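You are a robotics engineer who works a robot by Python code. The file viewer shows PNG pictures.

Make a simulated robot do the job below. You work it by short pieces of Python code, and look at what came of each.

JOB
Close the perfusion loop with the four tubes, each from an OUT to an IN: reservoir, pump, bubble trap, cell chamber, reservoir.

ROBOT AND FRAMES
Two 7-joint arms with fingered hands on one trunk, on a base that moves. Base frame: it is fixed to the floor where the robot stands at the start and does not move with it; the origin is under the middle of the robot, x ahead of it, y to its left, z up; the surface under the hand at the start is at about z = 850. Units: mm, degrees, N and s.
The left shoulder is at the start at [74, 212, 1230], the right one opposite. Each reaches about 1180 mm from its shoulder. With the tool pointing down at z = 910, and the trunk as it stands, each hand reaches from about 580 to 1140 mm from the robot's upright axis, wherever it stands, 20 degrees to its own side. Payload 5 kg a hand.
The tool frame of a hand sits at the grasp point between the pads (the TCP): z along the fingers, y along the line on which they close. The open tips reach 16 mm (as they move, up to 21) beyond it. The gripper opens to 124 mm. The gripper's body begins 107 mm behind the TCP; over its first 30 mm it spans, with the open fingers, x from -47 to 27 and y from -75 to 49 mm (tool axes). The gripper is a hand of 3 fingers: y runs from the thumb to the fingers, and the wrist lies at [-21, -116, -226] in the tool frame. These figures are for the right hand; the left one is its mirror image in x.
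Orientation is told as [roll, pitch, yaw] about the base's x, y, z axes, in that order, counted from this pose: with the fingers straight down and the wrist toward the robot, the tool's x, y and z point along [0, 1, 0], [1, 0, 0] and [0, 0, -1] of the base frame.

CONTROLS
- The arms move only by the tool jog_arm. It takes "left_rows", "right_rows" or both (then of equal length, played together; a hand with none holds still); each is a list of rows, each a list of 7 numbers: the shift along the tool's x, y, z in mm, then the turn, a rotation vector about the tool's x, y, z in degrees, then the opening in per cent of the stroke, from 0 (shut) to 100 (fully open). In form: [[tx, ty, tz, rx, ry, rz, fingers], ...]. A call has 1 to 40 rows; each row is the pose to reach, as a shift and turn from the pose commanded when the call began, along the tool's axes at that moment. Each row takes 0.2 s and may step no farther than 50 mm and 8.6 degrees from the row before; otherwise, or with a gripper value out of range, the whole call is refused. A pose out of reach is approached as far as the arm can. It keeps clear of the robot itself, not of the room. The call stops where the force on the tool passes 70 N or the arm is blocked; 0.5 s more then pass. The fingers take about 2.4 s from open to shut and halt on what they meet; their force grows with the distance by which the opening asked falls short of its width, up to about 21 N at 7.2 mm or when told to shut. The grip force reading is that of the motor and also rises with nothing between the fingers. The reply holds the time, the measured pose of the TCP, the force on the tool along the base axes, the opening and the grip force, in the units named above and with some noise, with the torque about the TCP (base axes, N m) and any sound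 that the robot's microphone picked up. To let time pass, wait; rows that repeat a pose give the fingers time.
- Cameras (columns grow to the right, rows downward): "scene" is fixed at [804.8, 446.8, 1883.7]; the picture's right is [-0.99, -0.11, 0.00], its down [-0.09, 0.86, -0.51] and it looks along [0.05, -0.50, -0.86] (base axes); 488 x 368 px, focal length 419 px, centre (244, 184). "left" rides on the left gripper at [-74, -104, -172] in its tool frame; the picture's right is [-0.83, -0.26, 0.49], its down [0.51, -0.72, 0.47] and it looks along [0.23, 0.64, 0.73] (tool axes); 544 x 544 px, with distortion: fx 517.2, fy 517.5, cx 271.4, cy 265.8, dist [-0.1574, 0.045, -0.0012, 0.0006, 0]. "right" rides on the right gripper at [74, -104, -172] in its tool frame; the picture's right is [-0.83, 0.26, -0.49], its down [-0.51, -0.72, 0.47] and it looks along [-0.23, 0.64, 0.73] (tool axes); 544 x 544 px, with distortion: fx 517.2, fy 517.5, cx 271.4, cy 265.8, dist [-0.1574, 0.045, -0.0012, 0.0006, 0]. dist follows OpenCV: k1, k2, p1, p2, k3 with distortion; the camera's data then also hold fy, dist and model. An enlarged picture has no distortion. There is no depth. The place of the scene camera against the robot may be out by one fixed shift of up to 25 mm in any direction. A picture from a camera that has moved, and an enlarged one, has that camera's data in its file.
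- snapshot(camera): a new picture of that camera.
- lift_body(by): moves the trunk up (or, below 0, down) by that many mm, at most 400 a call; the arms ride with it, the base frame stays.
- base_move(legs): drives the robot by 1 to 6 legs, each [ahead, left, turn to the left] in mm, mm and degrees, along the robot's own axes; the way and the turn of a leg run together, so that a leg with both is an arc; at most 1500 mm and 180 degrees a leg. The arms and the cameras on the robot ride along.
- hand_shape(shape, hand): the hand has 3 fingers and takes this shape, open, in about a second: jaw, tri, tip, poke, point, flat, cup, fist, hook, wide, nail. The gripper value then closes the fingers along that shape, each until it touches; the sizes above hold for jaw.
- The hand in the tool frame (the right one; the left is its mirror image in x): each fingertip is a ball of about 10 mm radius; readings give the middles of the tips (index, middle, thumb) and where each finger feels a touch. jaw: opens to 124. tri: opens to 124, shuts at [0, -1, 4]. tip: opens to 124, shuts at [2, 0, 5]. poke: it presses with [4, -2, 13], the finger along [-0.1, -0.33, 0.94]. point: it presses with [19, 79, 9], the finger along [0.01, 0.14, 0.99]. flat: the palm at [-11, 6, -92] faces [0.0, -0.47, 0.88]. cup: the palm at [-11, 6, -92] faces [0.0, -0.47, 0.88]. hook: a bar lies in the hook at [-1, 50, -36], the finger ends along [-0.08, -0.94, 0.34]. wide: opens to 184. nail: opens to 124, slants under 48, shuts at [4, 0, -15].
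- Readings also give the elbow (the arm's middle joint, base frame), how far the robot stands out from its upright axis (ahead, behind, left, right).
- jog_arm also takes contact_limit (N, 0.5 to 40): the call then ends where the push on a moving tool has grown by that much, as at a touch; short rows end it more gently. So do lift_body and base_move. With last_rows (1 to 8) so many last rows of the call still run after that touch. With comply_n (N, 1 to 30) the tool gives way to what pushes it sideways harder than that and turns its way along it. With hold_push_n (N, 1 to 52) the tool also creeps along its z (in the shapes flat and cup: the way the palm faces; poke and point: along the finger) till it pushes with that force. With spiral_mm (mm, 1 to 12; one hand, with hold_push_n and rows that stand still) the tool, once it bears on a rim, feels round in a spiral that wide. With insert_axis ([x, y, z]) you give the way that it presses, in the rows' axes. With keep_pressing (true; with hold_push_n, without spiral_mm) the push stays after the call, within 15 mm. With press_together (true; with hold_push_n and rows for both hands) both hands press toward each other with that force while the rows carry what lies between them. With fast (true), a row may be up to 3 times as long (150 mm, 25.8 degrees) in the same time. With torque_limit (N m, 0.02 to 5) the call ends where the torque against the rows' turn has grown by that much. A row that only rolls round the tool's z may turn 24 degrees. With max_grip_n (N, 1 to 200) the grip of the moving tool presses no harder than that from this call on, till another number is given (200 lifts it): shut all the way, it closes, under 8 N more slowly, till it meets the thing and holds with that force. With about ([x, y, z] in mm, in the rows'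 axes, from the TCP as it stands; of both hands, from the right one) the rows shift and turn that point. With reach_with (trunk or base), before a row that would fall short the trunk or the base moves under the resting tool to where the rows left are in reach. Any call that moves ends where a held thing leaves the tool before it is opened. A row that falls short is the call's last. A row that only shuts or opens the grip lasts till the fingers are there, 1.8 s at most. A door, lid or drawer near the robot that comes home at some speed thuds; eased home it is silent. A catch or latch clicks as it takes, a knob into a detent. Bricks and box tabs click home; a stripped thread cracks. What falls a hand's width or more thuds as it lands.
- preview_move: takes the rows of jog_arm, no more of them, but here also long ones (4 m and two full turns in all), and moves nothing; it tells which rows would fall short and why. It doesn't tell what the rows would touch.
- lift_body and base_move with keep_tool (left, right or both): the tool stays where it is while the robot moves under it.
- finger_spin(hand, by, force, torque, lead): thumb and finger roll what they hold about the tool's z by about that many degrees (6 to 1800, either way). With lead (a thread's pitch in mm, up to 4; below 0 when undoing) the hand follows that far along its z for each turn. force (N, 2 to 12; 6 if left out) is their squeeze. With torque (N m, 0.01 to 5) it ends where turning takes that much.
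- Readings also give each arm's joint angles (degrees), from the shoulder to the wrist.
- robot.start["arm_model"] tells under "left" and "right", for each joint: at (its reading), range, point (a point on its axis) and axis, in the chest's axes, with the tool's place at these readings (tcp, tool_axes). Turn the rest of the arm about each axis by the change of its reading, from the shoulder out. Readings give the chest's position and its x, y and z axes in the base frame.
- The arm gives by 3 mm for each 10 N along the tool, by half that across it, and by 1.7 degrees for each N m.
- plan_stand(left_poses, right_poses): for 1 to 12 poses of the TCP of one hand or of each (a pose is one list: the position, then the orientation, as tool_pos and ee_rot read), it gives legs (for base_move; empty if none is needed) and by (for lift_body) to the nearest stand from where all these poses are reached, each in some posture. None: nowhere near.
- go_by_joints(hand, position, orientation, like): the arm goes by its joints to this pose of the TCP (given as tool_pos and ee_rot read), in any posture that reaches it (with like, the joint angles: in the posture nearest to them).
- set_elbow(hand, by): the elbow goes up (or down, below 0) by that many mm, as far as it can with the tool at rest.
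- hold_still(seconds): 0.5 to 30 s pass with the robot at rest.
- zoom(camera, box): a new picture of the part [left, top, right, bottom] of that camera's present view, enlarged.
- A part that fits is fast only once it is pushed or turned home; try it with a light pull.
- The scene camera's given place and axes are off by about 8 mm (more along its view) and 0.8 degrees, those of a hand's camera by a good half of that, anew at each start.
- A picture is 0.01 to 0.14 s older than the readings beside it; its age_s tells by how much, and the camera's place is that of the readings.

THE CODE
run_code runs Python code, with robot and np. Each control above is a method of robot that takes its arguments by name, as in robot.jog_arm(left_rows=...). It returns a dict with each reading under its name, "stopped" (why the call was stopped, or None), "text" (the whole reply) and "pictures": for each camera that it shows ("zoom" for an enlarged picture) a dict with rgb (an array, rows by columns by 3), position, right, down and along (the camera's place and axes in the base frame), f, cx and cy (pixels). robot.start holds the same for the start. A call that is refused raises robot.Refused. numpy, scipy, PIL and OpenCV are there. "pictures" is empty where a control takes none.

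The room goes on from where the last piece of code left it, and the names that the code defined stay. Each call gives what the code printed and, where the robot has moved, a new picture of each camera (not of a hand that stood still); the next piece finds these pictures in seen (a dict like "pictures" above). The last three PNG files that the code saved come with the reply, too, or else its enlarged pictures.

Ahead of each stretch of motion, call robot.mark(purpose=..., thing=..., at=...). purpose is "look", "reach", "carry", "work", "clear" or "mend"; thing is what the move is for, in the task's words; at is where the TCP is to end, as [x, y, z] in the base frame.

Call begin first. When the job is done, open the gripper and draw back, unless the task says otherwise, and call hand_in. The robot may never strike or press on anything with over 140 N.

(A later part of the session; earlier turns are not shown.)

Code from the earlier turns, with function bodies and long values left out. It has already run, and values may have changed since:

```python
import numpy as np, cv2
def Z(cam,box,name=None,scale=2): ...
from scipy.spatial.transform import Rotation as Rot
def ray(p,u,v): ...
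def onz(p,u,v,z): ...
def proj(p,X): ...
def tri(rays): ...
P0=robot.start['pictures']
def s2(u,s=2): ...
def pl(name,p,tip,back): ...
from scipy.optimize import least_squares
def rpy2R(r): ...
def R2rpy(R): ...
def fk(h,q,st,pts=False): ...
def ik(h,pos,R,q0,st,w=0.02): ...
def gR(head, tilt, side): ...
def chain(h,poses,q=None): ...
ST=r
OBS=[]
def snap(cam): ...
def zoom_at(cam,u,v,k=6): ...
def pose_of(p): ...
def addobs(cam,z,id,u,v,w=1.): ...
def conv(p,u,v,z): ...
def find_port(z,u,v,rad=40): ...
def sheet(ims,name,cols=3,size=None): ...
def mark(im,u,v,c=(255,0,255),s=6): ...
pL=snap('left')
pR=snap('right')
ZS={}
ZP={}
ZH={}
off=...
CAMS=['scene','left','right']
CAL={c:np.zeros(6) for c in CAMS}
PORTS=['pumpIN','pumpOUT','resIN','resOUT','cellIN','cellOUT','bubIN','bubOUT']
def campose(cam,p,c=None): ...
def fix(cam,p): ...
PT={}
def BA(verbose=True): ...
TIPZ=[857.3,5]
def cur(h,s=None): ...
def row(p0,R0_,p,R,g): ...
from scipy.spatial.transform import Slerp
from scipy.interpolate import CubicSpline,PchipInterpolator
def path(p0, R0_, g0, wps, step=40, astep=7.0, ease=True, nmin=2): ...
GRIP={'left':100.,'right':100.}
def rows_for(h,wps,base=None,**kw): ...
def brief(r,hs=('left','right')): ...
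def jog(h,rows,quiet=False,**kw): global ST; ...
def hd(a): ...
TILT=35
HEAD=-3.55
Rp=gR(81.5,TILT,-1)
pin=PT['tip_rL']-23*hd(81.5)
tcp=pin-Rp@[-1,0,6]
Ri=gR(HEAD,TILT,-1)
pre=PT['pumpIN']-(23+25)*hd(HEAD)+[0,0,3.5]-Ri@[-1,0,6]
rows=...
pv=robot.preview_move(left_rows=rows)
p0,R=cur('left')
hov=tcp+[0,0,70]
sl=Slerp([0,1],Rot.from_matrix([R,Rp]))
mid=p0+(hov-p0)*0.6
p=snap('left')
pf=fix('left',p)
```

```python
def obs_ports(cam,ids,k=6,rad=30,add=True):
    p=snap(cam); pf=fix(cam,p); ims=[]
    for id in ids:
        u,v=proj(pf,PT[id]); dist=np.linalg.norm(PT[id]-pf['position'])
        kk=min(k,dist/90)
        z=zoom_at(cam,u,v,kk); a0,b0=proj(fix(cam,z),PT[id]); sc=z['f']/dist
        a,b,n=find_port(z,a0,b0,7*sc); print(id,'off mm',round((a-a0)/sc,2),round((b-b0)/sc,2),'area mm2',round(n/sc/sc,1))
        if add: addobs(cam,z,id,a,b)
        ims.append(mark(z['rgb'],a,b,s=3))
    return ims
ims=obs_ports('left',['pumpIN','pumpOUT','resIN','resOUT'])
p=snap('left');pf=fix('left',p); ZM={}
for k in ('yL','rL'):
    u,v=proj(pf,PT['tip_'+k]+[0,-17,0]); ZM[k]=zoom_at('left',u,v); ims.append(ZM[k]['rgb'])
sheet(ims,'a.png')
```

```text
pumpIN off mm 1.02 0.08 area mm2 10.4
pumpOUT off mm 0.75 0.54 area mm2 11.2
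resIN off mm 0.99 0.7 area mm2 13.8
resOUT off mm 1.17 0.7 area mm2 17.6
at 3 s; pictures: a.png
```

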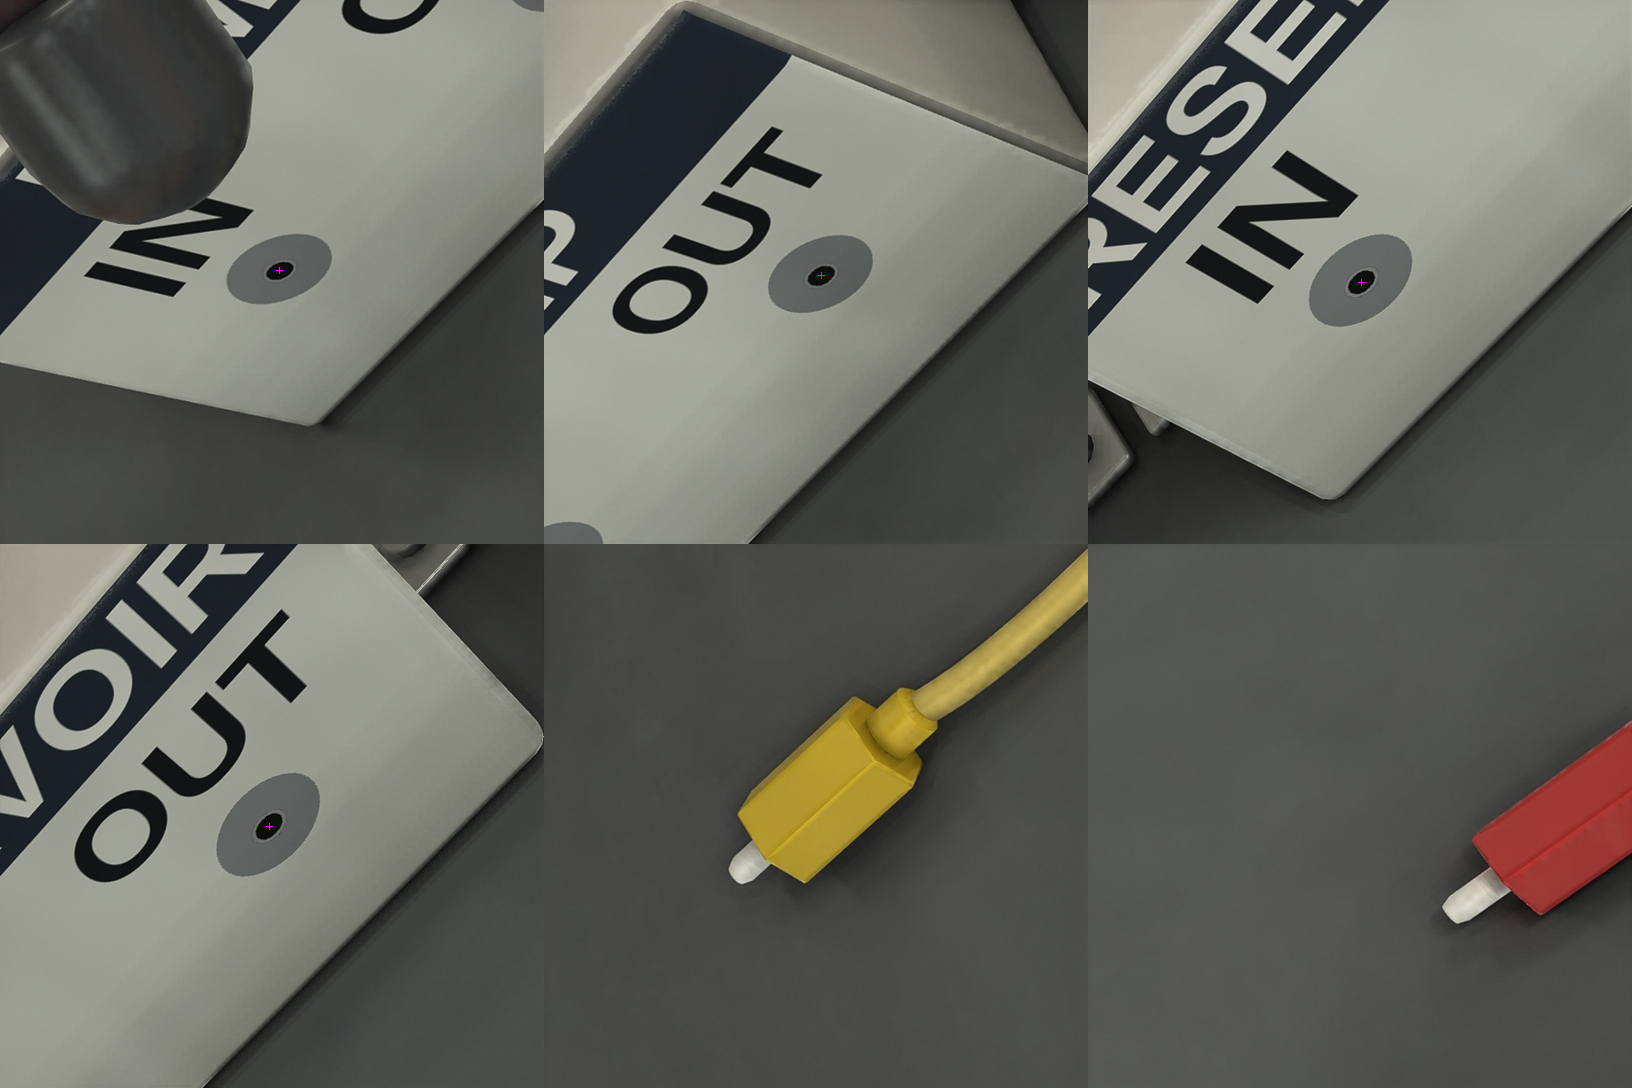

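```python
for i in range(4):
    r_=robot.snapshot(camera='left'); p=r_['pictures']['left']; print(p['position'].tolist(),p['along'].tolist(),p['right'].tolist(),r_.get('left_tool_pos'),r_.get('left_ee_rot'))
for o in OBS[-4:]: print(o[1]['position'].tolist(),o[1]['along'].tolist())
from scipy.ndimage import map_coordinates
DIM=np.array([7.5,24.,2.15,10.,3.6,6.0])  # hex radius, body length, nozzle r, nozzle length, neck r, neck length
def plug_samples(c,M,o,dim):
    # c: middle of the front face; M columns: axis, side, up. returns local points, tangents, labels (visible from o)
    Rh,L,rn,Ln,rk,Lk=dim; ol=M.T@(o-c); out=[]
    ang=np.radians(np.arange(7)*60.); V=np.c_[np.zeros(7),np.cos(ang),np.sin(ang)]
    fn=[np.array([0,np.cos(a+np.pi/6),np.sin(a+np.pi/6)]) for a in ang[:6]]
    vis=[(ol-n*Rh*0.866)@n>0.06*np.linalg.norm(ol) for n in fn]; visw=[(ol-n*Rh*0.866)@n>0 for n in fn]
    fv=ol[0]>0; rv=ol[0]<-L
    ex=np.array([1.,0,0])
    for k in range(6):
        if visw[k] or visw[k-1]:
            for s in np.linspace(0.08,0.92,12): out.append((0,k,s))
        if visw[k] or fv:
            for s in np.linspace(0.2,0.8,4): out.append((1,k,s))
        if visw[k] or rv:
            for s in np.linspace(0.2,0.8,4): out.append((2,k,s))
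    a0=np.arctan2(ol[2],ol[1])
    for sg in (1,-1):
        for s in np.linspace(0.1,0.75,6): out.append((3,a0+sg*np.pi/2,s))
        for s in np.linspace(0.15,0.85,5): out.append((4,a0+sg*np.pi/2,s))
    for da in (-0.7,-0.35,0,0.35,0.7): out.append((5,a0+da+(np.pi if fv else 0),0))
    X,T=plug_pts(out,dim); keep=[]
    for i,x in enumerate(X):
        ts=np.linspace(0.5,45,90)[:,None]; d=(ol-x)/np.linalg.norm(ol-x); q=x+ts*d
        inb=(q[:,0]<-0.15)&(q[:,0]>-L+0.15)&(np.max(q@np.array(fn).T,1)<Rh*0.866-0.15)
        rr=np.hypot(q[:,1],q[:,2])
        ink=(q[:,0]<-L)&(q[:,0]>-L-Lk-1)&(rr<rk-0.1 if out[i][0]==4 else rr<rk+0.4); inn=(q[:,0]>0)&(q[:,0]<Ln-1)&(rr<rn+0.3)&(out[i][0]<3)
        if not (inb|ink|inn).any(): keep.append(out[i])
    return keep
def plug_pts(S,dim):
    Rh,L,rn,Ln,rk,Lk=dim; X=[];T=[]
    for t,k,s in S:
        if t<3:
            v=Rh*np.array([0,np.cos(k*np.pi/3),np.sin(k*np.pi/3)]); w=Rh*np.array([0,np.cos((k+1)*np.pi/3),np.sin((k+1)*np.pi/3)])
            if t==0: X.append(v+[-L*s,0,0]);T.append([1,0,0])
            else: X.append(v+(w-v)*s+[0 if t==1 else -L,0,0]);T.append((w-v)/Rh)
        elif t==3: X.append([Ln*s,rn*np.cos(k),rn*np.sin(k)]);T.append([1,0,0])
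        elif t==4: X.append([-L-Lk*s,rk*np.cos(k),rk*np.sin(k)]);T.append([1,0,0])
        else: X.append([Ln,0.7*rn*np.cos(k),0.7*rn*np.sin(k)]);T.append([0,-np.sin(k),np.cos(k)])
    return np.array(X,float),np.array(T,float)
def projN(p,X):
    X=X-p['position']; z=X@p['along']
    return np.c_[p['cx']+p['f']*(X@p['right'])/z,p['cy']+p['f']*(X@p['down'])/z]
def PM(head,pitch,roll): return Rot.from_euler('ZYX',[head,-pitch,roll],degrees=True).as_matrix()
def plugmask(z,col):
    im=cv2.GaussianBlur(z['rgb'],(0,0),1); hsv=cv2.cvtColor(im,cv2.COLOR_RGB2HSV).astype(int); H,S_,V=hsv[...,0],hsv[...,1],hsv[...,2]
    m={'r':(H<8)|(H>170),'y':(H>15)&(H<35),'b':(H>104)&(H<125),'g':(H>52)&(H<80)}[col]&(S_>110)&(V>35)
    return m
def edge_match(z,col,x,dim,rng):
    c=x[:3];M=PM(*x[3:6]); S=plug_samples(c,M,z['position'],dim); X,T=plug_pts(S,dim)
    uv=projN(z,c+X@M.T); t=projN(z,c+(X+0.1*T)@M.T)-uv; t/=np.linalg.norm(t,axis=1)[:,None]; n=np.c_[-t[:,1],t[:,0]]
    sc=z['f']/((c-z['position'])@z['along'])
    if 'lab' not in z:
        z['lab']=cv2.GaussianBlur(cv2.cvtColor(z['rgb'].astype(np.float32)/255,cv2.COLOR_RGB2Lab),(0,0),max(0.7,sc*0.08)); z['m']=plugmask(z,col).astype(np.float32)
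    ss=np.arange(-rng*sc-1,rng*sc+1.01,0.25); out=[]
    H,W=z['m'].shape
    for i in range(len(S)):
        if not(5<uv[i,0]<W-5 and 5<uv[i,1]<H-5): continue
        prof=0
        for dt in (-0.3,0,0.3):
            q=uv[i]+ss[:,None]*n[i]+dt*sc*t[i]
            prof=prof+np.array([map_coordinates(z['lab'][...,ch],[q[:,1],q[:,0]],order=1,mode='nearest') for ch in range(3)]).T/3
        g=np.linalg.norm(prof[8:]-prof[:-8],axis=1); sm=ss[4:-4]
        j=np.argmax(g*np.exp(-0.5*(sm/(rng*sc+1))**2))
        if g[j]<2.5 or j==0 or j==len(g)-1: continue
        e=uv[i]+sm[j]*n[i]
        q=e+np.array([-1,1])[:,None]*n[i]*max(2,0.5*sc)
        mm=map_coordinates(z['m'],[q[:,1],q[:,0]],order=0,mode='nearest'); Lq=map_coordinates(z['lab'][...,0],[q[:,1],q[:,0]],order=1,mode='nearest')
        if S[i][0] in (3,5):
            if Lq.max()<50 or mm[np.argmax(Lq)]>0: continue
        elif mm.max()==0: continue
        if z.get('excl') is not None and z['excl'][int(np.clip(e[1],0,H-1)),int(np.clip(e[0],0,W-1))]: continue
        out.append((S[i],e,n[i],sc))
    return out
def fit_plug(zs,col,x0,prior,fitdim=False,rngs=(2,1.2,0.7,0.5,0.4),extra=None,xp=None):
    x=np.r_[np.array(x0,float),DIM]; xp=x.copy() if xp is None else np.r_[xp,DIM]; pr=np.r_[prior,np.ones(6)*(1 if fitdim else 1e-3)]
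    for rng in rngs:
        ms=[edge_match(z,col,x,x[6:],rng) for z in zs]
        def f(v):
            res=[]
            for z,m in zip(zs,ms):
                if not m: continue
                X,_=plug_pts([a[0] for a in m],v[6:]); uv=projN(z,v[:3]+X@PM(*v[3:6]).T)
                res.append(((uv-np.array([a[1] for a in m]))*np.array([a[2] for a in m])).sum(1)/m[0][3]/(0.12+rng*0.15))
            res.append((v-xp)/pr)
            if extra: res.append(extra(v))
            return np.concatenate(res)
        s=least_squares(f,x,loss='soft_l1' if rng>0.6 else 'cauchy',f_scale=1.5,x_scale=np.minimum(pr,1)); x=s.x
    sd=np.sqrt(np.diag(np.linalg.pinv(s.jac.T@s.jac)))
    return x,sd,ms,float(np.sqrt(np.mean(s.fun**2)))
def draw_plug(z,x,m=None,size=640,half=30):
    c=x[:3];M=PM(*x[3:6]);dim=x[6:] if len(x)>6 else DIM
    sc=z['f']/((c-z['position'])@z['along']); ctr=projN(z,(c-10*M[:,0])[None])[0]; k=size/(2*half*sc)
    A=np.array([[k,0,size/2-k*ctr[0]],[0,k,size/2-k*ctr[1]]]); im=cv2.warpAffine(z['rgb'],A,(size,size),flags=cv2.INTER_CUBIC)
    X,_=plug_pts(plug_samples(c,M,z['position'],dim),dim)
    for u in projN(z,c+X@M.T): cv2.circle(im,tuple(np.round(A@np.r_[u,1]).astype(int).tolist()),2,(255,255,255),-1)
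    if m:
        for a in m: cv2.circle(im,tuple(np.round(A@np.r_[a[1],1]).astype(int).tolist()),1,(0,255,255),-1)
    u=projN(z,(c+dim[3]*M[:,0])[None])[0]; im=mark(im,*(A@np.r_[u,1]))
    return im
addobs('left',ZM['yL'],'tip_yL',736-544,876-544,0.6); addobs('left',ZM['rL'],'tip_rL',1451-1088,915-544,0.6)
BA()
ims=[]
for k,h0 in (('yL',93),('rL',81.5)):
    zs=[fix('left',ZM[k]),fix('left',ZH[k]),fix('scene',ZS[k])]
    x,sd,ms,rm=fit_plug(zs,k[0],np.r_[PT['tip_'+k]-10*hd(h0),h0,0,0],[5,5,5,10,3,5],True)
    print(k,np.round(x,2).tolist(),np.round(sd,2).tolist(),rm)
    ims+=[draw_plug(z,x,m) for z,m in zip(zs,ms)]
sheet(ims,'a.png')
```

```text
[695.3, 8.5, 1225.5] [0.6903, 0.4197, -0.5892] [-0.303, -0.5718, -0.7624] None None
[695.3, 8.5, 1225.5] [0.6903, 0.4197, -0.5892] [-0.303, -0.5718, -0.7624] None None
[695.3, 8.5, 1225.5] [0.6903, 0.4197, -0.5892] [-0.303, -0.5718, -0.7624] None None
[695.3, 8.5, 1225.5] [0.6903, 0.4197, -0.5892] [-0.303, -0.5718, -0.7624] None None
[695.3, 8.5, 1225.5] [0.6903, 0.4197, -0.5892]
[695.3, 8.5, 1225.5] [0.6903, 0.4197, -0.5892]
[695.3, 8.5, 1225.5] [0.6903, 0.4197, -0.5892]
[695.3, 8.5, 1225.5] [0.6903, 0.4197, -0.5892]
scene [-0.18, -7.74, -2.69, -0.37, -0.39, -0.14] sd [6.54, 5.84, 3.84, 0.25, 0.31, 0.27] rms mm 0.08
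left [0.81, 1.7, 2.4, -0.66, 0.11, 0.46] sd [2.71, 2.96, 2.7, 0.18, 0.14, 0.23] rms mm 0.11
right [1.38, -0.85, -1.9, 0.29, -0.06, 0.33] sd [3.07, 3.12, 2.95, 0.28, 0.22, 0.23] rms mm 0.08
pumpIN [1027.6  283.7  890.3] [3.9 2.4 1.8]
pumpOUT [1022.6  203.4  890.3] [3.7 2.4 1.8]
resIN [1014.4   73.5  890.3] [3.5 2.5 1.8]
resOUT [1009.4   -6.4  890.3] [3.5 2.5 1.8]
cellIN [1001.3 -136.6  890.3] [3.5 2.7 1.8]
cellOUT [ 996.3 -216.7  890.3] [3.6 2.8 1.8]
bubIN [ 988.2 -346.9  890.3] [3.8 3.1 1.8]
bubOUT [ 983.1 -426.6  890.3] [3.9 3.3 1.8]
tip_bL [775.3 102.4 856.3] [3.3 2.3 2.1]
tip_bR [ 741.  -436.5  856.3] [3.7 3.2 2.1]
tip_gL [717.1 134.  856.3] [3.3 2.4 2.1]
tip_gR [ 683.4 -404.9  856.3] [3.5 3.1 2.1]
tip_rL [891.8  72.1 856.3] [3.4 2.3 2.1]
tip_rR [ 837.3 -464.5  856.4] [3.9 3.3 2.1]
tip_yL [831.2 242.2 856.3] [3.5 2.2 2.1]
tip_yR [ 881.3 -568.4  856.3] [4.3 3.9 2.1]
  worst 1 left pumpOUT [0.26, -0.15]
  worst 26 left tip_rL [-0.15, 0.19]
  worst 30 left pumpIN [-0.08, 0.21]
  worst 9 scene pumpOUT [0.01, 0.21]
  worst 11 scene resOUT [-0.13, -0.15]
yL [832.04, 233.33, 855.64, 93.89, 0.08, 0.17, 7.53, 23.97, 2.05, 9.18, 3.6, 6.0] [0.03, 0.04, 0.08, 0.1, 0.23, 0.23, 0.02, 0.05, 0.04, 0.08, 0.04, 1.0] 0.5543704157801804
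rL [890.82, 63.02, 856.24, 82.47, -0.44, 0.98, 7.53, 23.71, 2.04, 9.04, 3.53, 6.0] [0.04, 0.04, 0.09, 0.13, 0.31, 0.3, 0.03, 0.09, 0.03, 0.07, 0.08, 1.0] 0.6430887092959592
at 3 s; pictures: a.png
```

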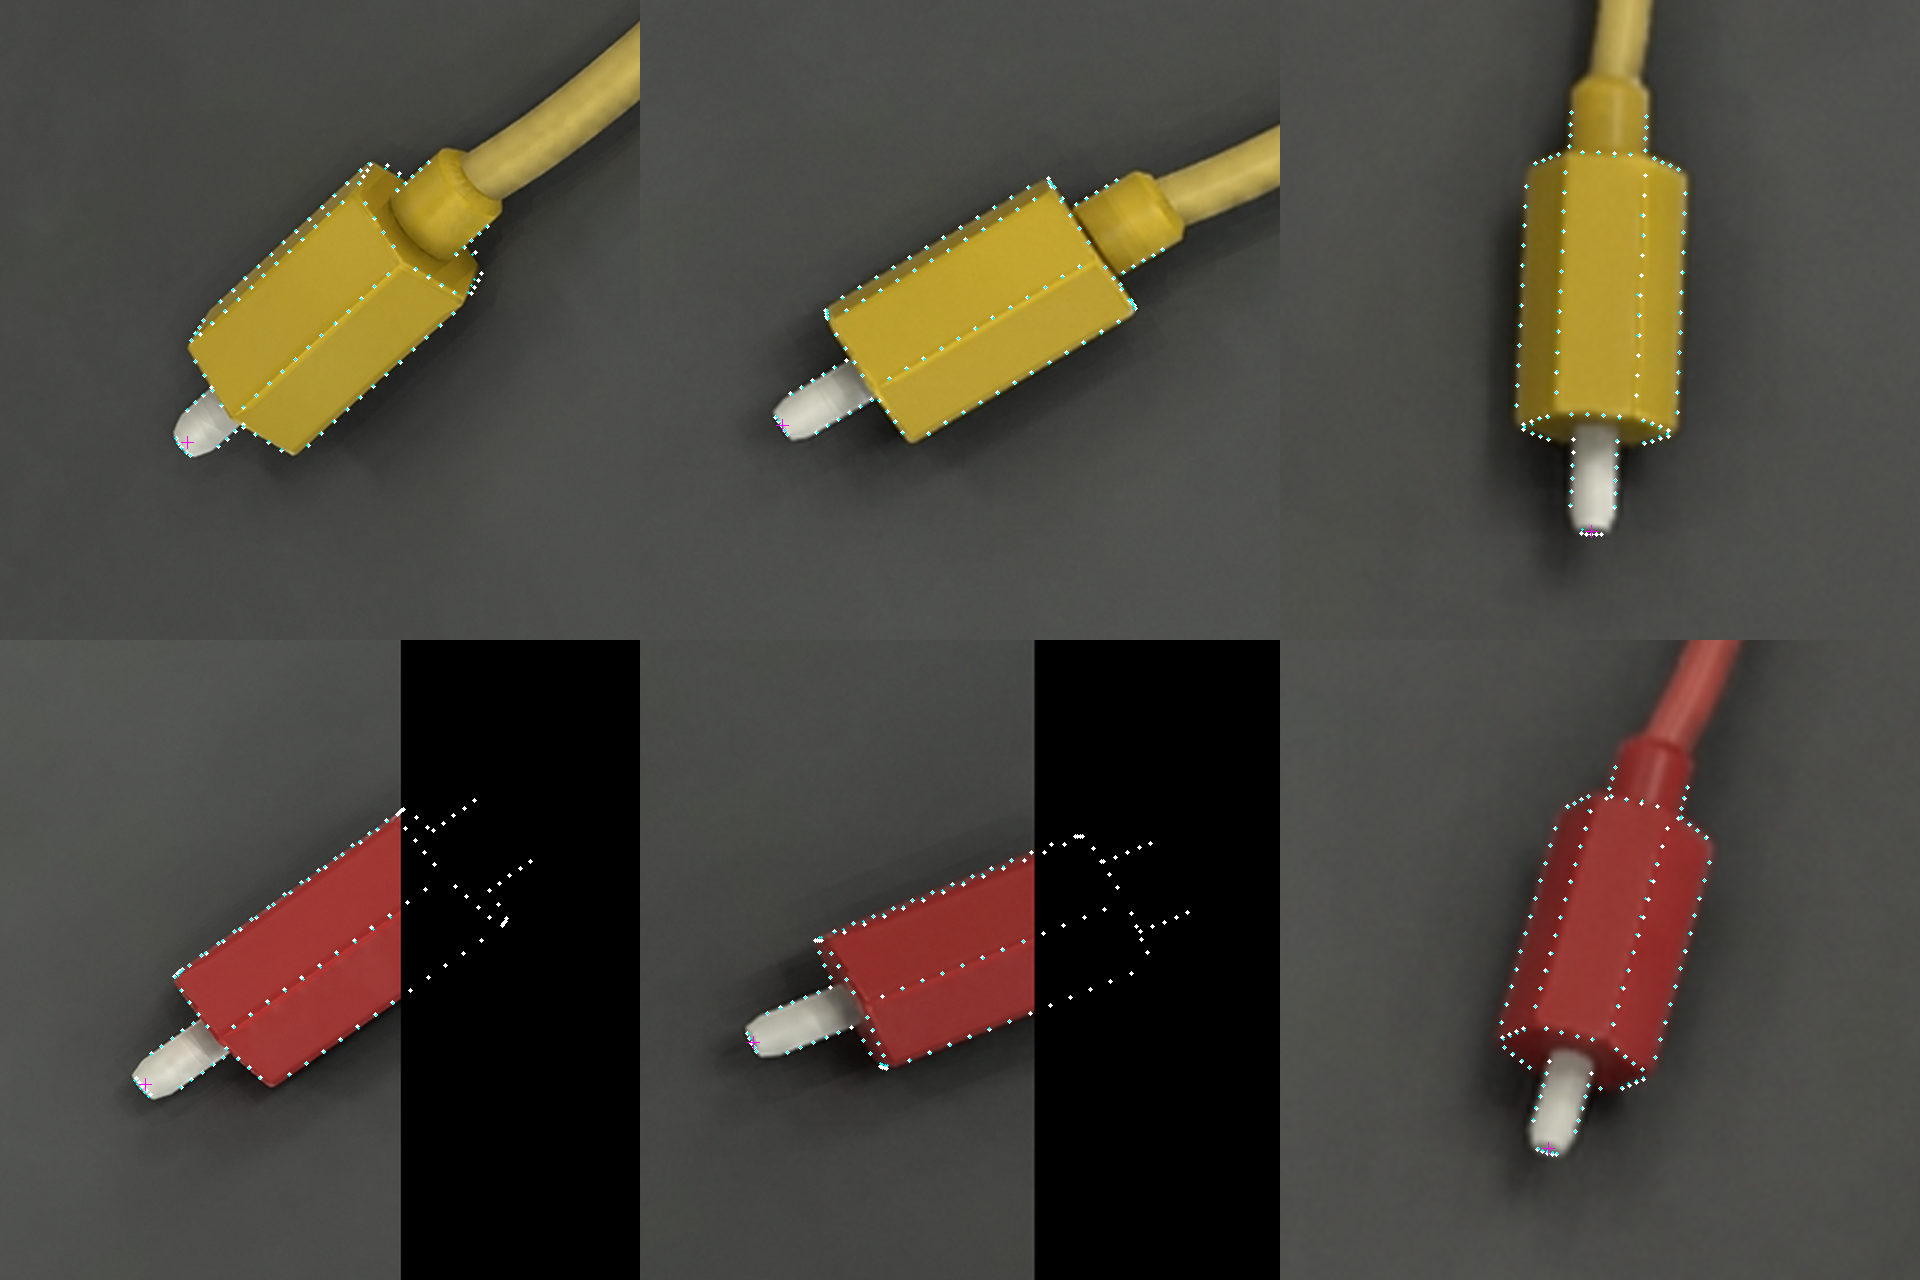

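```python
DIM=np.array([7.5,24.,2.05,9.0,3.6,6.0])
XP=x[:6].copy()
Rp=gR(XP[3],TILT,-1); pin=XP[:3]-13*hd(XP[3]); pin[2]=860
tcp=pin-Rp@[-0.5,0,5]
r=jog('left',rows_for('left',[(tcp+[0,0,45],Rp,22)]))
p=snap('left'); pf=fix('left',p)
for k in PT: print(k,proj(pf,PT[k]))
```

```text
t 5.5 stopped: None
left [887.3, 48.0, 910.1] [35.0, 0.3, -7.5] F [0.3, -1.2, 0.4] T [-0.01, 0.02, 0.01] gap 26.1 gf 0.1
   tips [[-2.1, 22.8, 5.2], [12.7, -4.4, -56.3], [-0.6, -24.0, 4.3]] q [107.6, 18.6, -89.8, 81.7, 32.0, -89.5, 45.9] elbow [528.2, 330.5, 1147.9]
  > left joints allow a turn about the tool's z of: [120.0, -110.0]
bubIN [ 13529.  -36276.8]
bubOUT [ 3201833.2 -8309839. ]
cellIN [ 367.3 -147.1]
cellOUT [ 487.5 -448.1]
pumpIN [137.1 419. ]
pumpOUT [158.6 362.6]
resIN [209.5 232.4]
resOUT [256.  117.4]
tip_bL [422.9 664. ]
tip_bR [-2258.5  2578.8]
tip_gL [462.3 882.7]
tip_gR [-818.8  987. ]
tip_rL [337.5 386.8]
tip_rR [-54260.   73416.3]
tip_yL [257.6 634.2]
tip_yR [-36373.2  60286.9]
at 6 s; pictures: scene, left
```

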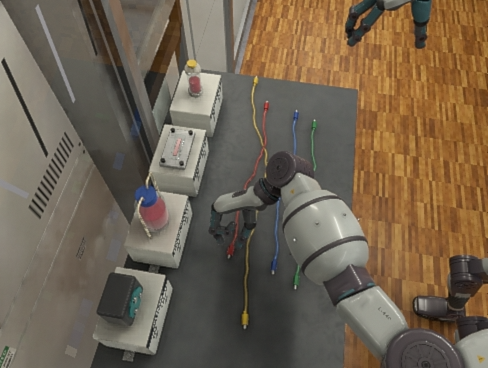

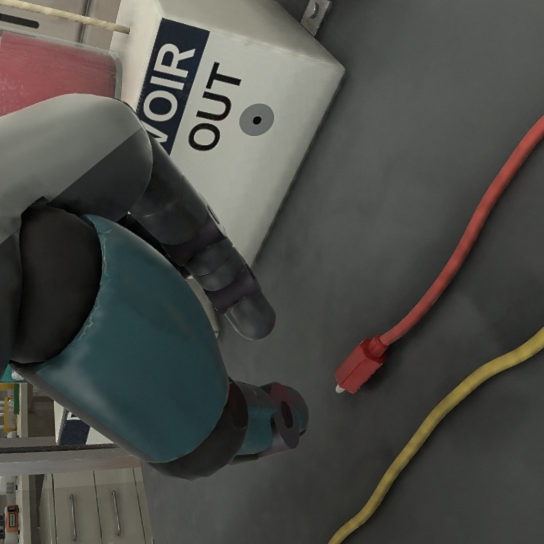

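```python
ims=obs_ports('left',['resOUT'])
def zoom_pt(cam,X,half=28):
    pf=fix(cam,snap(cam)); u,v=proj(pf,X); dist=(X-pf['position'])@pf['along']
    W=368 if cam=='scene' else 544
    k=min(6,W/(2*half*pf['f']/dist))
    return zoom_at(cam,u,v,k)
zh=zoom_pt('left',XP[:3]-10*hd(XP[3]))
x,sd,ms,rm=fit_plug([fix('left',zh)],'r',XP,[3,3,0.5,3,1,1],rngs=(3,2,1.2,0.7,0.5,0.4))
print(np.round(x,2).tolist(),np.round(sd,2).tolist(),rm)
ims.append(draw_plug(fix('left',zh),x,ms[0],544))
def add_tip(cam,z,id,x,w=1):
    u=projN(fix(cam,z),(x[:3]+9*PM(*x[3:6])[:,0])[None])[0]; addobs(cam,z,id,*u,w)
add_tip('left',zh,'tip_rL',x)
BA()
zs=[fix('left',zh),fix('left',ZM['rL']),fix('scene',ZS['rL'])]
x,sd,ms,rm=fit_plug(zs,'r',np.r_[PT['tip_rL']-9*hd(XP[3]),XP[3],0,0],[3,3,3,3,1,1]); print(np.round(x,2).tolist(),rm)
p0,R=cur('left'); pf=fix('left',snap('left'))
zf=zoom_at('left',270,375,3); im=zf['rgb']
for t in ST['left_fingertips']:
    X=p0+R@t; u=proj(fix('left',zf),X); rr=10*zf['f']/((X-pf['position'])@pf['along']); im=np.ascontiguousarray(im).copy(); cv2.circle(im,(int(u[0]),int(u[1])),int(rr),(255,0,255),1)
ims.append(im)
sheet(ims,'a.png')
```

```text
resOUT off mm 0.5 1.61 area mm2 16.8
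[889.06, 63.82, 856.25, 82.07, -0.71, -0.41, 7.5, 24.0, 2.05, 9.0, 3.6, 6.0] [0.31, 0.41, 0.38, 0.22, 0.29, 0.35, 0.0, 0.0, 0.0, 0.0, 0.0, 0.0] 0.6311450042579435
scene [-6.82, -10.62, -5.19, -0.47, 0.01, 0.27] sd [6.04, 5.65, 2.51, 0.24, 0.26, 0.2] rms mm 0.08
left [-2.04, 0.53, 1.87, -0.43, 0.28, 0.91] sd [2.14, 2.83, 2.71, 0.15, 0.12, 0.16] rms mm 0.18
right [0.15, -0.2, -4.53, 0.15, 0.05, 0.77] sd [2.94, 3.06, 3.12, 0.26, 0.21, 0.18] rms mm 0.09
pumpIN [1030.4  282.6  892.1] [3.4 1.9 1.7]
pumpOUT [1024.5  202.2  892.1] [3.2 2.  1.7]
resIN [1015.    72.2  892.1] [3.1 2.2 1.7]
resOUT [1009.1   -7.5  892.1] [3.  2.4 1.7]
cellIN [ 999.8 -137.7  892.1] [2.9 2.5 1.7]
cellOUT [ 993.9 -217.7  892.1] [2.9 2.7 1.7]
bubIN [ 984.5 -347.7  892.1] [3.  3.  1.7]
bubOUT [ 978.6 -427.2  892.1] [3.1 3.2 1.7]
tip_bL [775.9 103.6 858.6] [3.1 2.2 1.8]
tip_bR [ 736.4 -434.7  858.7] [3.1 3.1 1.8]
tip_gL [718.  135.7 858.6] [3.1 2.2 1.8]
tip_gR [ 679.1 -402.8  858.7] [3.1 3.  1.8]
tip_rL [892.1  72.1 858.6] [3.  2.2 1.8]
tip_rR [ 832.4 -463.4  858.7] [3.1 3.2 1.8]
tip_yL [833.3 242.9 858.6] [3.2 1.9 1.8]
tip_yR [ 875.3 -567.4  858.6] [3.3 3.7 1.8]
  worst 1 left pumpOUT [0.27, -0.32]
  worst 25 left tip_yL [-0.32, -0.19]
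  worst 33 left resOUT [-0.01, 0.34]
  worst 30 left pumpIN [0.09, 0.31]
  worst 36 left resOUT [-0.13, -0.29]
[891.2, 63.18, 858.55, 81.98, 0.63, 0.74, 7.5, 24.0, 2.05, 9.0, 3.6, 6.0] 0.8130917345924707
at 6 s; pictures: a.png
```

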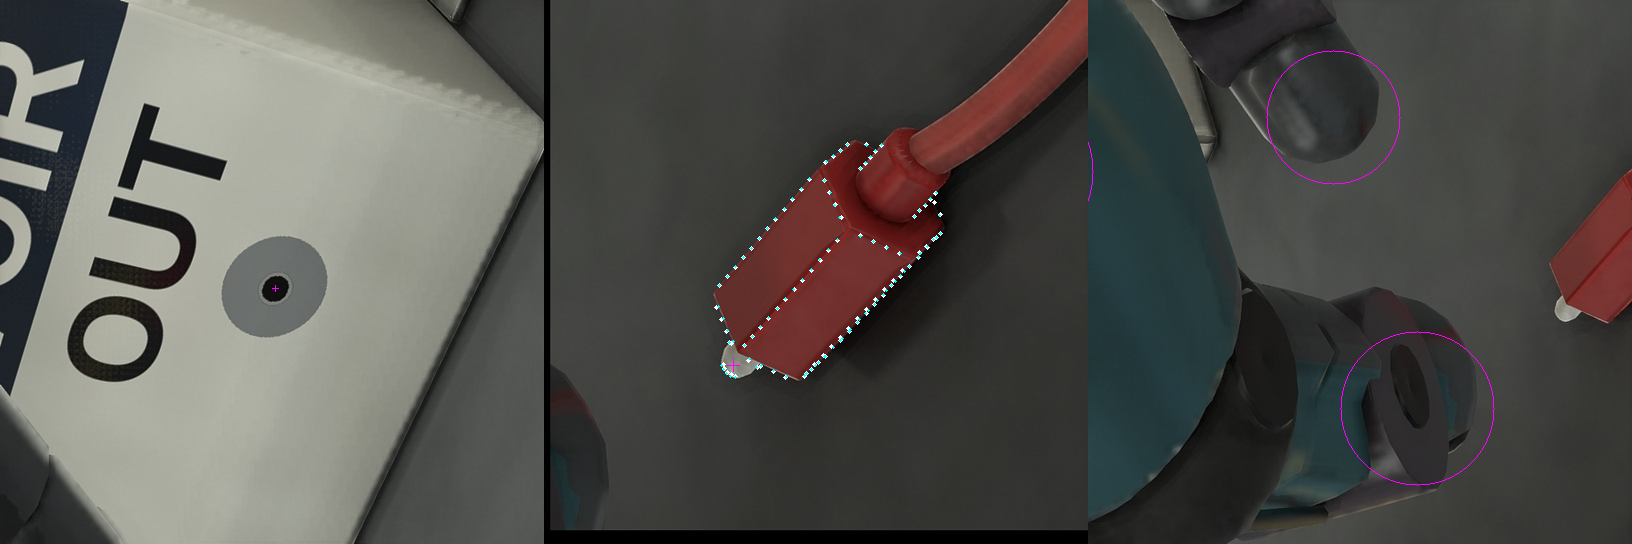

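```python
print(snap('right')['position'].tolist(),snap('right')['along'].tolist(),pR['position'].tolist(),pR['along'].tolist(),P0['right']['along'].tolist())
print(pL['position'].tolist(),pL['along'].tolist(),P0['left']['position'].tolist(),P0['left']['along'].tolist())
def cam_in_tool(h,p,s):
    p0,R=cur(h,s); o,M=campose(h,p,np.zeros(6)); return R.T@(o-p0),R.T@M
np.set_printoptions(precision=4)
for p_,s_ in ((P0['left'],robot.start),(snap('left'),ST)):
    a,b=cam_in_tool('left',p_,s_); print(a,b[:,0],b[:,2])
np.set_printoptions(precision=1)
KNOWN=[]  # (cam, pose, X, xn, yn, sigma)
def addknown(cam,z,X,u,v,s):
    KNOWN.append((cam,pose_of(z),np.array(X),(u-z['cx'])/z['f'],(v-z['cy'])/z['f'],s))
addknown('left',zf,p0+R@ST['left_fingertips'][0],232,103,1.2)
VIEWD={}
def vkey(cam,p): return (cam,)+tuple(np.round(p['position'],1).tolist())+tuple(np.round(p['along'],4).tolist())
def BA(verbose=True,sv=(0.15,0.04),sf=1e-5):
    ids=sorted({o[2] for o in OBS})
    for i in ids:
        if i not in PT:
            rs=[]
            for cam,p,id,x,y,w in OBS:
                if id==i:
                    o,M=campose(cam,p); d=M@[x,y,1]; rs.append((o,d/np.linalg.norm(d)))
            if i.startswith('tip_'): o,d=rs[0]; PT[i]=o+d*(TIPZ[0]-o[2])/d[2]
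            else: PT[i]=tri(rs)[0]
    idx={i:k for k,i in enumerate(ids)}
    pre=[campose(o[0],o[1],np.zeros(6)) for o in OBS]
    vs=sorted({vkey(o[0],o[1]) for o in OBS}); vi=np.array([vs.index(vkey(o[0],o[1])) for o in OBS]); nv=len(vs)
    vsig=np.array([[1e-3]*6 if v[0]=='scene' else [sv[0]]*3+[sv[1]]*3 for v in vs])
    Op=np.array([a for a,b in pre]); Mp=np.array([b for a,b in pre])
    ci=np.array([CAMS.index(o[0]) for o in OBS]); pi=np.array([idx[o[2]] for o in OBS]); xy=np.array([o[3:5] for o in OBS]); ww=np.array([o[5] for o in OBS])
    sig=np.array([[12]*3+[0.7]*3,[3.]*3+[0.45]*3,[3.]*3+[0.45]*3]); n3=18+3*len(ids)
    KY=[(CAMS.index(k[0]),campose(k[0],k[1],np.zeros(6))[1].T@(k[2]-k[1]['position']),np.array(k[3:5]),k[5]) for k in KNOWN]
    def parts(v):
        C=v[:18].reshape(3,6); X=v[18:n3].reshape(-1,3); D=v[n3:n3+6*nv].reshape(nv,6)*vsig; F=v[-3:]*sf
        Y=np.einsum('nji,nj->ni',Mp,X[pi]-Op)-C[ci,:3]-D[vi,:3]
        Y=np.einsum('nji,nj->ni',Rot.from_rotvec(np.radians(C[ci,3:]+D[vi,3:])).as_matrix(),Y)
        e=(Y[:,:2]/Y[:,2:]*(1+F[ci,None])-xy)*Y[:,2:]
        s=np.where(ci==0,0.2,np.hypot(0.08,Y[:,2]*0.0002))
        return C,X,e,s,D,F
    tips=[idx[i] for i in ids if i.startswith('tip_')]
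    def f(v):
        C,X,e,s,D,F=parts(v)
        res=[(e*(ww/s)[:,None]).ravel(),(C/sig).ravel(),v[n3:]]
        Pp=X[[idx[i] for i in PORTS]]
        res.append((Pp[:,2]-Pp[:,2].mean())/0.05)
        A=np.c_[np.ones(8),Pp[:,1]]; res.append((Pp[:,0]-A@np.linalg.lstsq(A,Pp[:,0],rcond=None)[0])/0.1)
        dd=np.linalg.norm(np.diff(Pp,axis=0),axis=1); res.append((dd[::2]-dd[::2].mean())/0.1); res.append((dd[1::2]-dd[1::2].mean())/0.1)
        T=X[tips]
        res.append((T[:,2]-T[:,2].mean())/0.2); res.append([(T[:,2].mean()-TIPZ[0])/TIPZ[1]])
        for c,Y,xy_,s_ in KY:
            Y=Rot.from_rotvec(np.radians(C[c,3:])).as_matrix().T@(Y-C[c,:3]); res.append((Y[:2]-xy_*Y[2])/s_)
        return np.concatenate(res)
    v0=np.r_[np.concatenate([CAL[c] for c in CAMS]),np.concatenate([PT[i] for i in ids]),np.zeros(6*nv+3)]
    s=least_squares(f,v0,loss='soft_l1',f_scale=2.5,max_nfev=60)
    C,X,e,sg,D,F=parts(s.x)
    sd=np.sqrt(np.diag(np.linalg.pinv(s.jac.T@s.jac)))
    for k,c in enumerate(CAMS): CAL[c]=C[k].copy()
    for i in ids: PT[i]=X[idx[i]].copy()
    for k,v in enumerate(vs): VIEWD[v]=D[k]
    print('cost',round(2*s.cost,1),'F',np.round(F,4).tolist())
    for k,c in enumerate(CAMS): print(c,np.round(C[k],2).tolist(),'sd',np.round(sd[6*k:6*k+6],2).tolist(),'rms mm',round(float(np.sqrt((e[ci==k]**2).mean())),2))
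    if verbose:
        for i in PORTS+[j for j in ids if j not in PORTS]: print(i,PT[i],sd[18+3*idx[i]:21+3*idx[i]])
        for n in np.argsort(-np.linalg.norm(e,axis=1))[:3]: print('  worst',n,OBS[n][0],OBS[n][2],np.round(e[n],2).tolist())
        print('view dev max',np.round(np.abs(D).max(0),2).tolist())
    a,b=PT['pumpIN'],PT['bubOUT']; print('head',round(-np.degrees(np.arctan2(a[0]-b[0],a[1]-b[1])),2),'span',round(np.linalg.norm(a-b),1))
TIPZ=[856.5,3]
BA(False,sf=0.01); BA(False,sv=(0.5,0.15)); BA()
```

```text
[480.0, -228.3, 1436.8] [0.6407, -0.2321, -0.7319] [480.1, -228.5, 1436.7] [0.6406, -0.2318, -0.7321] [0.6405, -0.2319, -0.7321]
[594.0, 177.5, 1505.6] [0.6397, 0.232, -0.7328] [594.1, 177.5, 1505.5] [0.6395, 0.2318, -0.733]
[ -74.0206 -103.5288 -172.4711] [-0.829  -0.2638  0.493 ] [0.232  0.6399 0.7326]
[ -73.1344 -103.4488 -169.9414] [-0.8297 -0.2638  0.4919] [0.2306 0.6405 0.7325]
cost 24.2 F [0.0001, 0.0024, -0.0037]
scene [-1.48, -7.4, -2.54, -0.38, -0.22, -0.06] sd [3.69, 2.9, 5.67, 0.12, 0.19, 0.16] rms mm 0.13
left [-0.06, 1.26, 0.76, -0.74, 0.22, 0.65] sd [1.08, 1.17, 2.18, 0.14, 0.11, 0.13] rms mm 0.05
right [0.32, -0.73, -0.89, 0.17, -0.08, 0.44] sd [2.25, 2.51, 2.74, 0.21, 0.14, 0.15] rms mm 0.03
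head -3.74 span 711.1
cost 20.9 F [-0.0, 0.0, -0.0]
scene [0.02, -7.05, -2.38, -0.38, -0.36, -0.16] sd [3.6, 2.53, 2.14, 0.09, 0.18, 0.19] rms mm 0.12
left [0.47, 1.46, 2.35, -0.72, 0.1, 0.49] sd [1.18, 1.31, 1.99, 0.23, 0.15, 0.16] rms mm 0.05
right [0.76, -0.98, -2.15, 0.24, -0.1, 0.3] sd [2.21, 2.48, 2.22, 0.24, 0.19, 0.2] rms mm 0.03
head -3.58 span 711.1
cost 25.5 F [-0.0, 0.0, -0.0]
scene [-0.86, -7.19, -3.02, -0.39, -0.29, -0.14] sd [3.26, 2.43, 1.83, 0.09, 0.16, 0.15] rms mm 0.12
left [0.06, 1.19, 2.08, -0.79, 0.15, 0.58] sd [1.07, 1.16, 1.94, 0.13, 0.07, 0.11] rms mm 0.05
right [0.7, -0.95, -2.9, 0.23, -0.11, 0.37] sd [2.06, 2.45, 2.14, 0.2, 0.13, 0.13] rms mm 0.03
pumpIN [1026.4  284.4  890.5] [1.7 1.1 1. ]
pumpOUT [1021.3  204.4  890.5] [1.6 1.2 1. ]
resIN [1013.    74.4  890.5] [1.5 1.3 1. ]
resOUT [1007.9   -5.6  890.5] [1.5 1.4 1. ]
cellIN [ 999.7 -135.6  890.5] [1.6 1.5 1. ]
cellOUT [ 994.6 -215.6  890.5] [1.7 1.6 1. ]
bubIN [ 986.3 -345.6  890.5] [1.9 1.8 1. ]
bubOUT [ 981.2 -425.6  890.5] [2.  1.9 1. ]
tip_bL [774.  103.5 856.9] [1.7 1.3 1.1]
tip_bR [ 739.2 -435.   856.9] [2.2 1.8 1.1]
tip_gL [715.9 135.1 856.9] [1.7 1.3 1.1]
tip_gR [ 681.6 -403.5  856.9] [2.2 1.8 1.1]
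tip_rL [890.4  73.  856.8] [1.6 1.2 1. ]
tip_rR [ 835.4 -462.9  856.9] [2.2 1.9 1.1]
tip_yL [829.9 243.2 856.9] [1.7 1.1 1.1]
tip_yR [ 879.2 -566.8  856.9] [2.4 2.1 1.1]
  worst 9 scene pumpOUT [-0.05, 0.4]
  worst 16 scene bubIN [0.1, 0.22]
  worst 11 scene resOUT [-0.14, -0.19]
view dev max [0.04, 0.09, 0.01, 0.06, 0.02, 0.01]
head -3.64 span 711.4
at 6 s; pictures: none, as the robot has not moved
```

```python
def ortho(M):
    U,_,Vt=np.linalg.svd(M); return U@Vt
a1,b1=cam_in_tool('right',P0['right'],robot.start); a2,b2=cam_in_tool('left',P0['left'],robot.start)
np.set_printoptions(precision=4); print(a1,a2); print(b1); print(b2); np.set_printoptions(precision=1)
Mx=np.diag([-1,1,1.])
CT={'right':(np.array([73.8,-103.7,-172.1]),None)}
print(np.round(tcp+[0,0,45],2).tolist(), R2rpy(Rp))
for nm in ('left',):
    o,M=campose('left',snap('left'),np.zeros(6)); Rt=M@b2.T; print((o-Rt@a2).tolist(),R2rpy(Rt))
    o,M=campose('left',seen['left'],np.zeros(6)) if 'left' in seen else (o,M); Rt=M@b2.T; print((o-Rt@a2).tolist(),R2rpy(Rt))
    o,M=campose('left',r['pictures']['left'],np.zeros(6)); Rt=M@b2.T; print((o-Rt@a2).tolist(),R2rpy(Rt))
print(r['text'])
pv=robot.preview_move(left_rows=[[0,0,0,0,0,0,22]]); print(pv['text'],pv.keys())
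```

```text
[  73.7 -103.5 -171. ] [ -74.0206 -103.5288 -172.4711]
[[-0.8297 -0.5078 -0.2319]
 [ 0.2627 -0.7216  0.6405]
 [-0.4926  0.4705  0.7321]]
[[-0.829   0.5088  0.232 ]
 [-0.2638 -0.7217  0.6399]
 [ 0.493   0.4693  0.7326]]
[888.8, 47.69, 909.38] [35.   0.  -7.5]
[887.7619078654341, 49.90907674688452, 908.3187589438529] [34.9  0.3 -7.5]
[887.7619078654341, 49.90907674688452, 908.3187589438529] [34.9  0.3 -7.5]
Traceback (most recent call last):
  File "code17", line 12, in <module>
    o,M=campose('left',r['pictures']['left'],np.zeros(6)); Rt=M@b2.T; print((o-Rt@a2).tolist(),R2rpy(Rt))
                       ~~~~~~~~~~~~~^^^^^^^^
KeyError: 'left'
at 6 s; pictures: none, as the robot has not moved
```

```python
print(r['text'])
r2=robot.hold_still(seconds=0.5); brief(r2); print(r2['chest position'],r2['chest axes'],r2['robot x, y, heading'])
for h in ('left','right'):
    p=snap(h); print(h,p['position'].tolist(),np.round(cam_in_tool(h,p,r2)[0],2).tolist(), 'fk',fk(h,r2[h+'_joint angles'],r2)[0])
```

```text
clock: 5.5
left_tool_pos: [887.3, 48.0, 910.1]
left_ee_rot: [35.0, 0.3, -7.5]
left_wrist_force: [0.3, -1.2, 0.4]
left_torque: [-0.01, 0.02, 0.01]
left_finger_gap: 26.1
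left_gripper_force: 0.1
left_shape: tip
left_fingertips: [[-2.1, 22.8, 5.2], [12.7, -4.4, -56.3], [-0.6, -24.0, 4.3]]
left_joint angles: [107.6, 18.6, -89.8, 81.7, 32.0, -89.5, 45.9]
left_elbow: [528.2, 330.5, 1147.9]
right_tool_pos: [583.6, -302.1, 1265.8]
right_ee_rot: [0.0, 0.0, 0.0]
right_wrist_force: [-0.3, -0.1, 0.1]
right_torque: [-0.02, -0.02, 0.02]
right_finger_gap: 123.8
right_gripper_force: 0.0
right_shape: jaw
right_fingertips: [[9.4, 70.5, 3.5], [-16.2, 71.5, 5.8], [0.1, -72.3, 2.2]]
right_joint angles: [24.2, 123.5, 25.1, 125.5, -79.8, 59.6, -128.5]
right_elbow: [123.6, -602.5, 1505.2]
left joints allow a turn about the tool's z of: [120.0, -110.0]
trunk travel left (down, up): [-425.0, 138.0]
robot x, y, heading: [-0.6, 1.8, 0.0]
stands out: [940.0, 262.0, 408.0, 699.0]
chest position: [55.5, 0.1, 1239.7]
chest axes: [[0.8837, 0.0, -0.4681], [-0.0001, 1.0, -0.0001], [0.4681, 0.0001, 0.8837]]
t 6.0 stopped: None
left [887.3, 47.7, 910.0] [34.9, 0.2, -7.7] F [0.0, 0.1, -0.5] T [-0.01, 0.03, -0.03] gap 25.2 gf 0.0
   tips [[-2.1, 22.8, 5.2], [13.0, -3.9, -55.7], [-0.2, -24.3, 4.4]] q [107.6, 18.7, -89.8, 81.9, 32.0, -89.5, 46.0] elbow [531.5, 330.0, 1146.6]
right [583.7, -302.3, 1265.6] [0.0, 0.0, 0.0] F [0.3, 0.4, -0.3] T [-0.02, 0.01, 0.0] gap 123.8 gf 0.1
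   tips [[9.4, 70.5, 3.5], [-16.2, 71.5, 5.8], [0.1, -72.3, 2.2]] q [24.2, 123.5, 25.1, 125.5, -79.8, 59.6, -128.5] elbow [123.6, -602.5, 1505.2]
  > left_mean force: [0.2, 0.05, 0.28]
  > right_mean force: [0.18, 0.38, -0.07]
[55.6, 0.0, 1239.7] [[0.8836, 0.0, -0.4682], [0.0, 1.0, 0.0], [0.4682, 0.0, 0.8836]] [-0.6, 1.8, 0.0]
left [764.3, -94.6, 1007.9] [-73.36, -103.17, -170.11] fk [886.8  48.3 909.5]
right [480.2, -228.6, 1436.6] [73.7, -103.5, -171.0] fk [ 583.9 -302.4 1265.8]
at 6 s; pictures: scene
```

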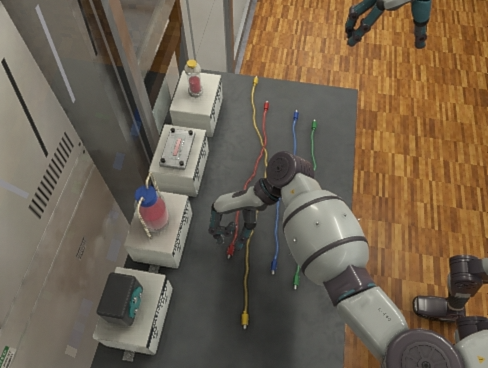

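```python
Mc=ortho((b1+Mx@b2@np.diag([-1,1,1.]))/2)
CT={'right':(np.array([73.7,-103.5,-171.6]),Mc),'left':(np.array([-73.7,-103.5,-171.6]),Mx@Mc@np.diag([-1,1,1.]))}
def tool(h,p=None):
    p=snap(h) if p is None else p
    o,M=campose(h,p,np.zeros(6)); Rt=M@CT[h][1].T
    return o-Rt@CT[h][0],Rt
ST=r2
tp,tR=tool('left',ZM['yL']); print('mid',tp,R2rpy(tR),'reading [813.1, 128.7, 1092.9] [21.1, -0.8, -5.1]')
tp,tR=tool('left',pL); print('start',tp,R2rpy(tR))
tp,tR=tool('left',zf); print('now',tp,R2rpy(tR))
KNOWN.clear(); addknown('left',zf,tp+tR@[-2.1,22.8,5.2],232,103,1.5)
BA()
zs=[fix('left',zh),fix('left',ZM['rL']),fix('scene',ZS['rL'])]
x,sd,ms,rm=fit_plug(zs,'r',np.r_[PT['tip_rL']-9*hd(XP[3]),XP[3],0,0],[3,3,3,3,1,1]); print(np.round(x,2).tolist(),rm)
x1,sd,ms,rm=fit_plug(zs[:1],'r',x[:6],[3,3,0.3,3,1,1]); print(np.round(x1,2).tolist(),rm)
```

```text
mid [ 812.2  129.  1093.6] [21.1 -0.9 -5.1] reading [813.1, 128.7, 1092.9] [21.1, -0.8, -5.1]
start [ 697.4  251.1 1333.9] [-0.1  0.   0.1]
now [887.6  49.2 908.9] [34.9  0.3 -7.5]
cost 25.9 F [-0.0, 0.0, -0.0]
scene [-0.26, -6.91, -2.77, -0.39, -0.3, -0.16] sd [3.33, 2.46, 1.87, 0.09, 0.16, 0.15] rms mm 0.12
left [0.38, 1.59, 1.9, -0.81, 0.14, 0.56] sd [1.23, 1.33, 1.95, 0.14, 0.08, 0.12] rms mm 0.05
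right [0.55, -0.82, -2.99, 0.22, -0.13, 0.35] sd [2.09, 2.46, 2.15, 0.2, 0.13, 0.14] rms mm 0.03
pumpIN [1025.7  284.6  890.3] [1.9 1.2 1.1]
pumpOUT [1020.7  204.5  890.3] [1.8 1.2 1.1]
resIN [1012.4   74.6  890.3] [1.7 1.4 1.1]
resOUT [1007.4   -5.4  890.3] [1.7 1.5 1.1]
cellIN [ 999.2 -135.4  890.3] [1.7 1.6 1.1]
cellOUT [ 994.1 -215.4  890.3] [1.8 1.7 1.1]
bubIN [ 985.9 -345.4  890.3] [1.9 1.9 1.1]
bubOUT [ 980.8 -425.3  890.3] [2.1 2.  1.1]
tip_bL [773.5 103.5 856.7] [1.8 1.3 1.1]
tip_bR [ 738.8 -434.9  856.7] [2.2 1.9 1.1]
tip_gL [715.3 135.1 856.7] [1.8 1.4 1.1]
tip_gR [ 681.3 -403.3  856.7] [2.2 1.9 1.1]
tip_rL [889.9  73.1 856.7] [1.7 1.3 1.1]
tip_rR [ 835.1 -462.7  856.7] [2.2 2.  1.1]
tip_yL [829.3 243.2 856.7] [1.8 1.1 1.1]
tip_yR [ 878.9 -566.5  856.7] [2.4 2.2 1.1]
  worst 9 scene pumpOUT [-0.05, 0.4]
  worst 16 scene bubIN [0.1, 0.22]
  worst 18 scene tip_rL [0.05, -0.23]
view dev max [0.04, 0.09, 0.01, 0.06, 0.02, 0.01]
head -3.62 span 711.3
[888.9, 64.19, 856.38, 82.42, 0.42, 0.98, 7.5, 24.0, 2.05, 9.0, 3.6, 6.0] 0.8230570941829594
[888.68, 64.52, 856.47, 82.23, -0.5, -0.16, 7.5, 24.0, 2.05, 9.0, 3.6, 6.0] 0.648474011312049
at 6 s; pictures: none, as the robot has not moved
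```

```python
def Rcorr(h):
    s=-1 if h=='left' else 1
    y=np.array([2.3*s,36,0.8]);y/=np.linalg.norm(y); z=np.array([0,0,1.]);z-=y*(z@y);z/=np.linalg.norm(z)
    return np.array([np.cross(y,z),y,z]).T  # pinch frame in tool axes
PC={'left':np.array([-1.5,-0.5,4.8]),'right':np.array([1.5,-0.5,4.8])}
SIDE={'left':-1,'right':1}
def pick_pose(h,x,back=13,zc=None):
    R=gR(x[3],TILT,SIDE[h])@Rcorr(h).T
    pin=x[:3]-back*hd(x[3]); pin[2]=x[2]+3.5 if zc is None else zc
    return pin-R@PC[h],R
XP=(x[:6]+x1[:6])/2
tcp,Rp=pick_pose('left',XP); print(tcp,R2rpy(Rp))
base=tool('left')
rows=rows_for('left',[(tcp+[0,0,20],Rp,21),(tcp+[0,0,4],Rp,21)],base=base,step=15,astep=3)
r=jog('left',rows)
tp,tR=tool('left'); print(tp,R2rpy(tR),'want',tcp+[0,0,4])
for t in r['left_fingertips']: print(tp+tR@t)
zh2=zoom_at('left',275,370,3); zs_=zoom_pt('scene',XP[:3])
sheet([zh2['rgb'],cv2.resize(zs_['rgb'],None,fx=1.48,fy=1.48)],'a.png')
```

```text
[887.1  49.9 864.7] [34.9 -3.1 -5.4]
t 7.4 stopped: None
left [887.3, 50.4, 870.2] [35.1, -3.2, -5.4] F [0.2, -0.1, 0.5] T [0.01, 0.02, -0.02] gap 25.2 gf 0.1
   tips [[-2.1, 22.8, 5.2], [13.0, -3.9, -55.7], [-0.2, -24.3, 4.4]] q [105.2, 18.3, -91.9, 81.4, 27.3, -88.8, 51.8] elbow [529.5, 329.6, 1124.5]
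  > left joints allow a turn about the tool's z of: [120.0, -100.0]
[885.8  48.6 870.7] [35.  -3.3 -5.5] want [887.1  49.9 868.7]
[908.9  47.7 866.5]
[876.9  28.1 923.4]
[862.1  53.3 865.6]
at 7 s; pictures: scene, left
```

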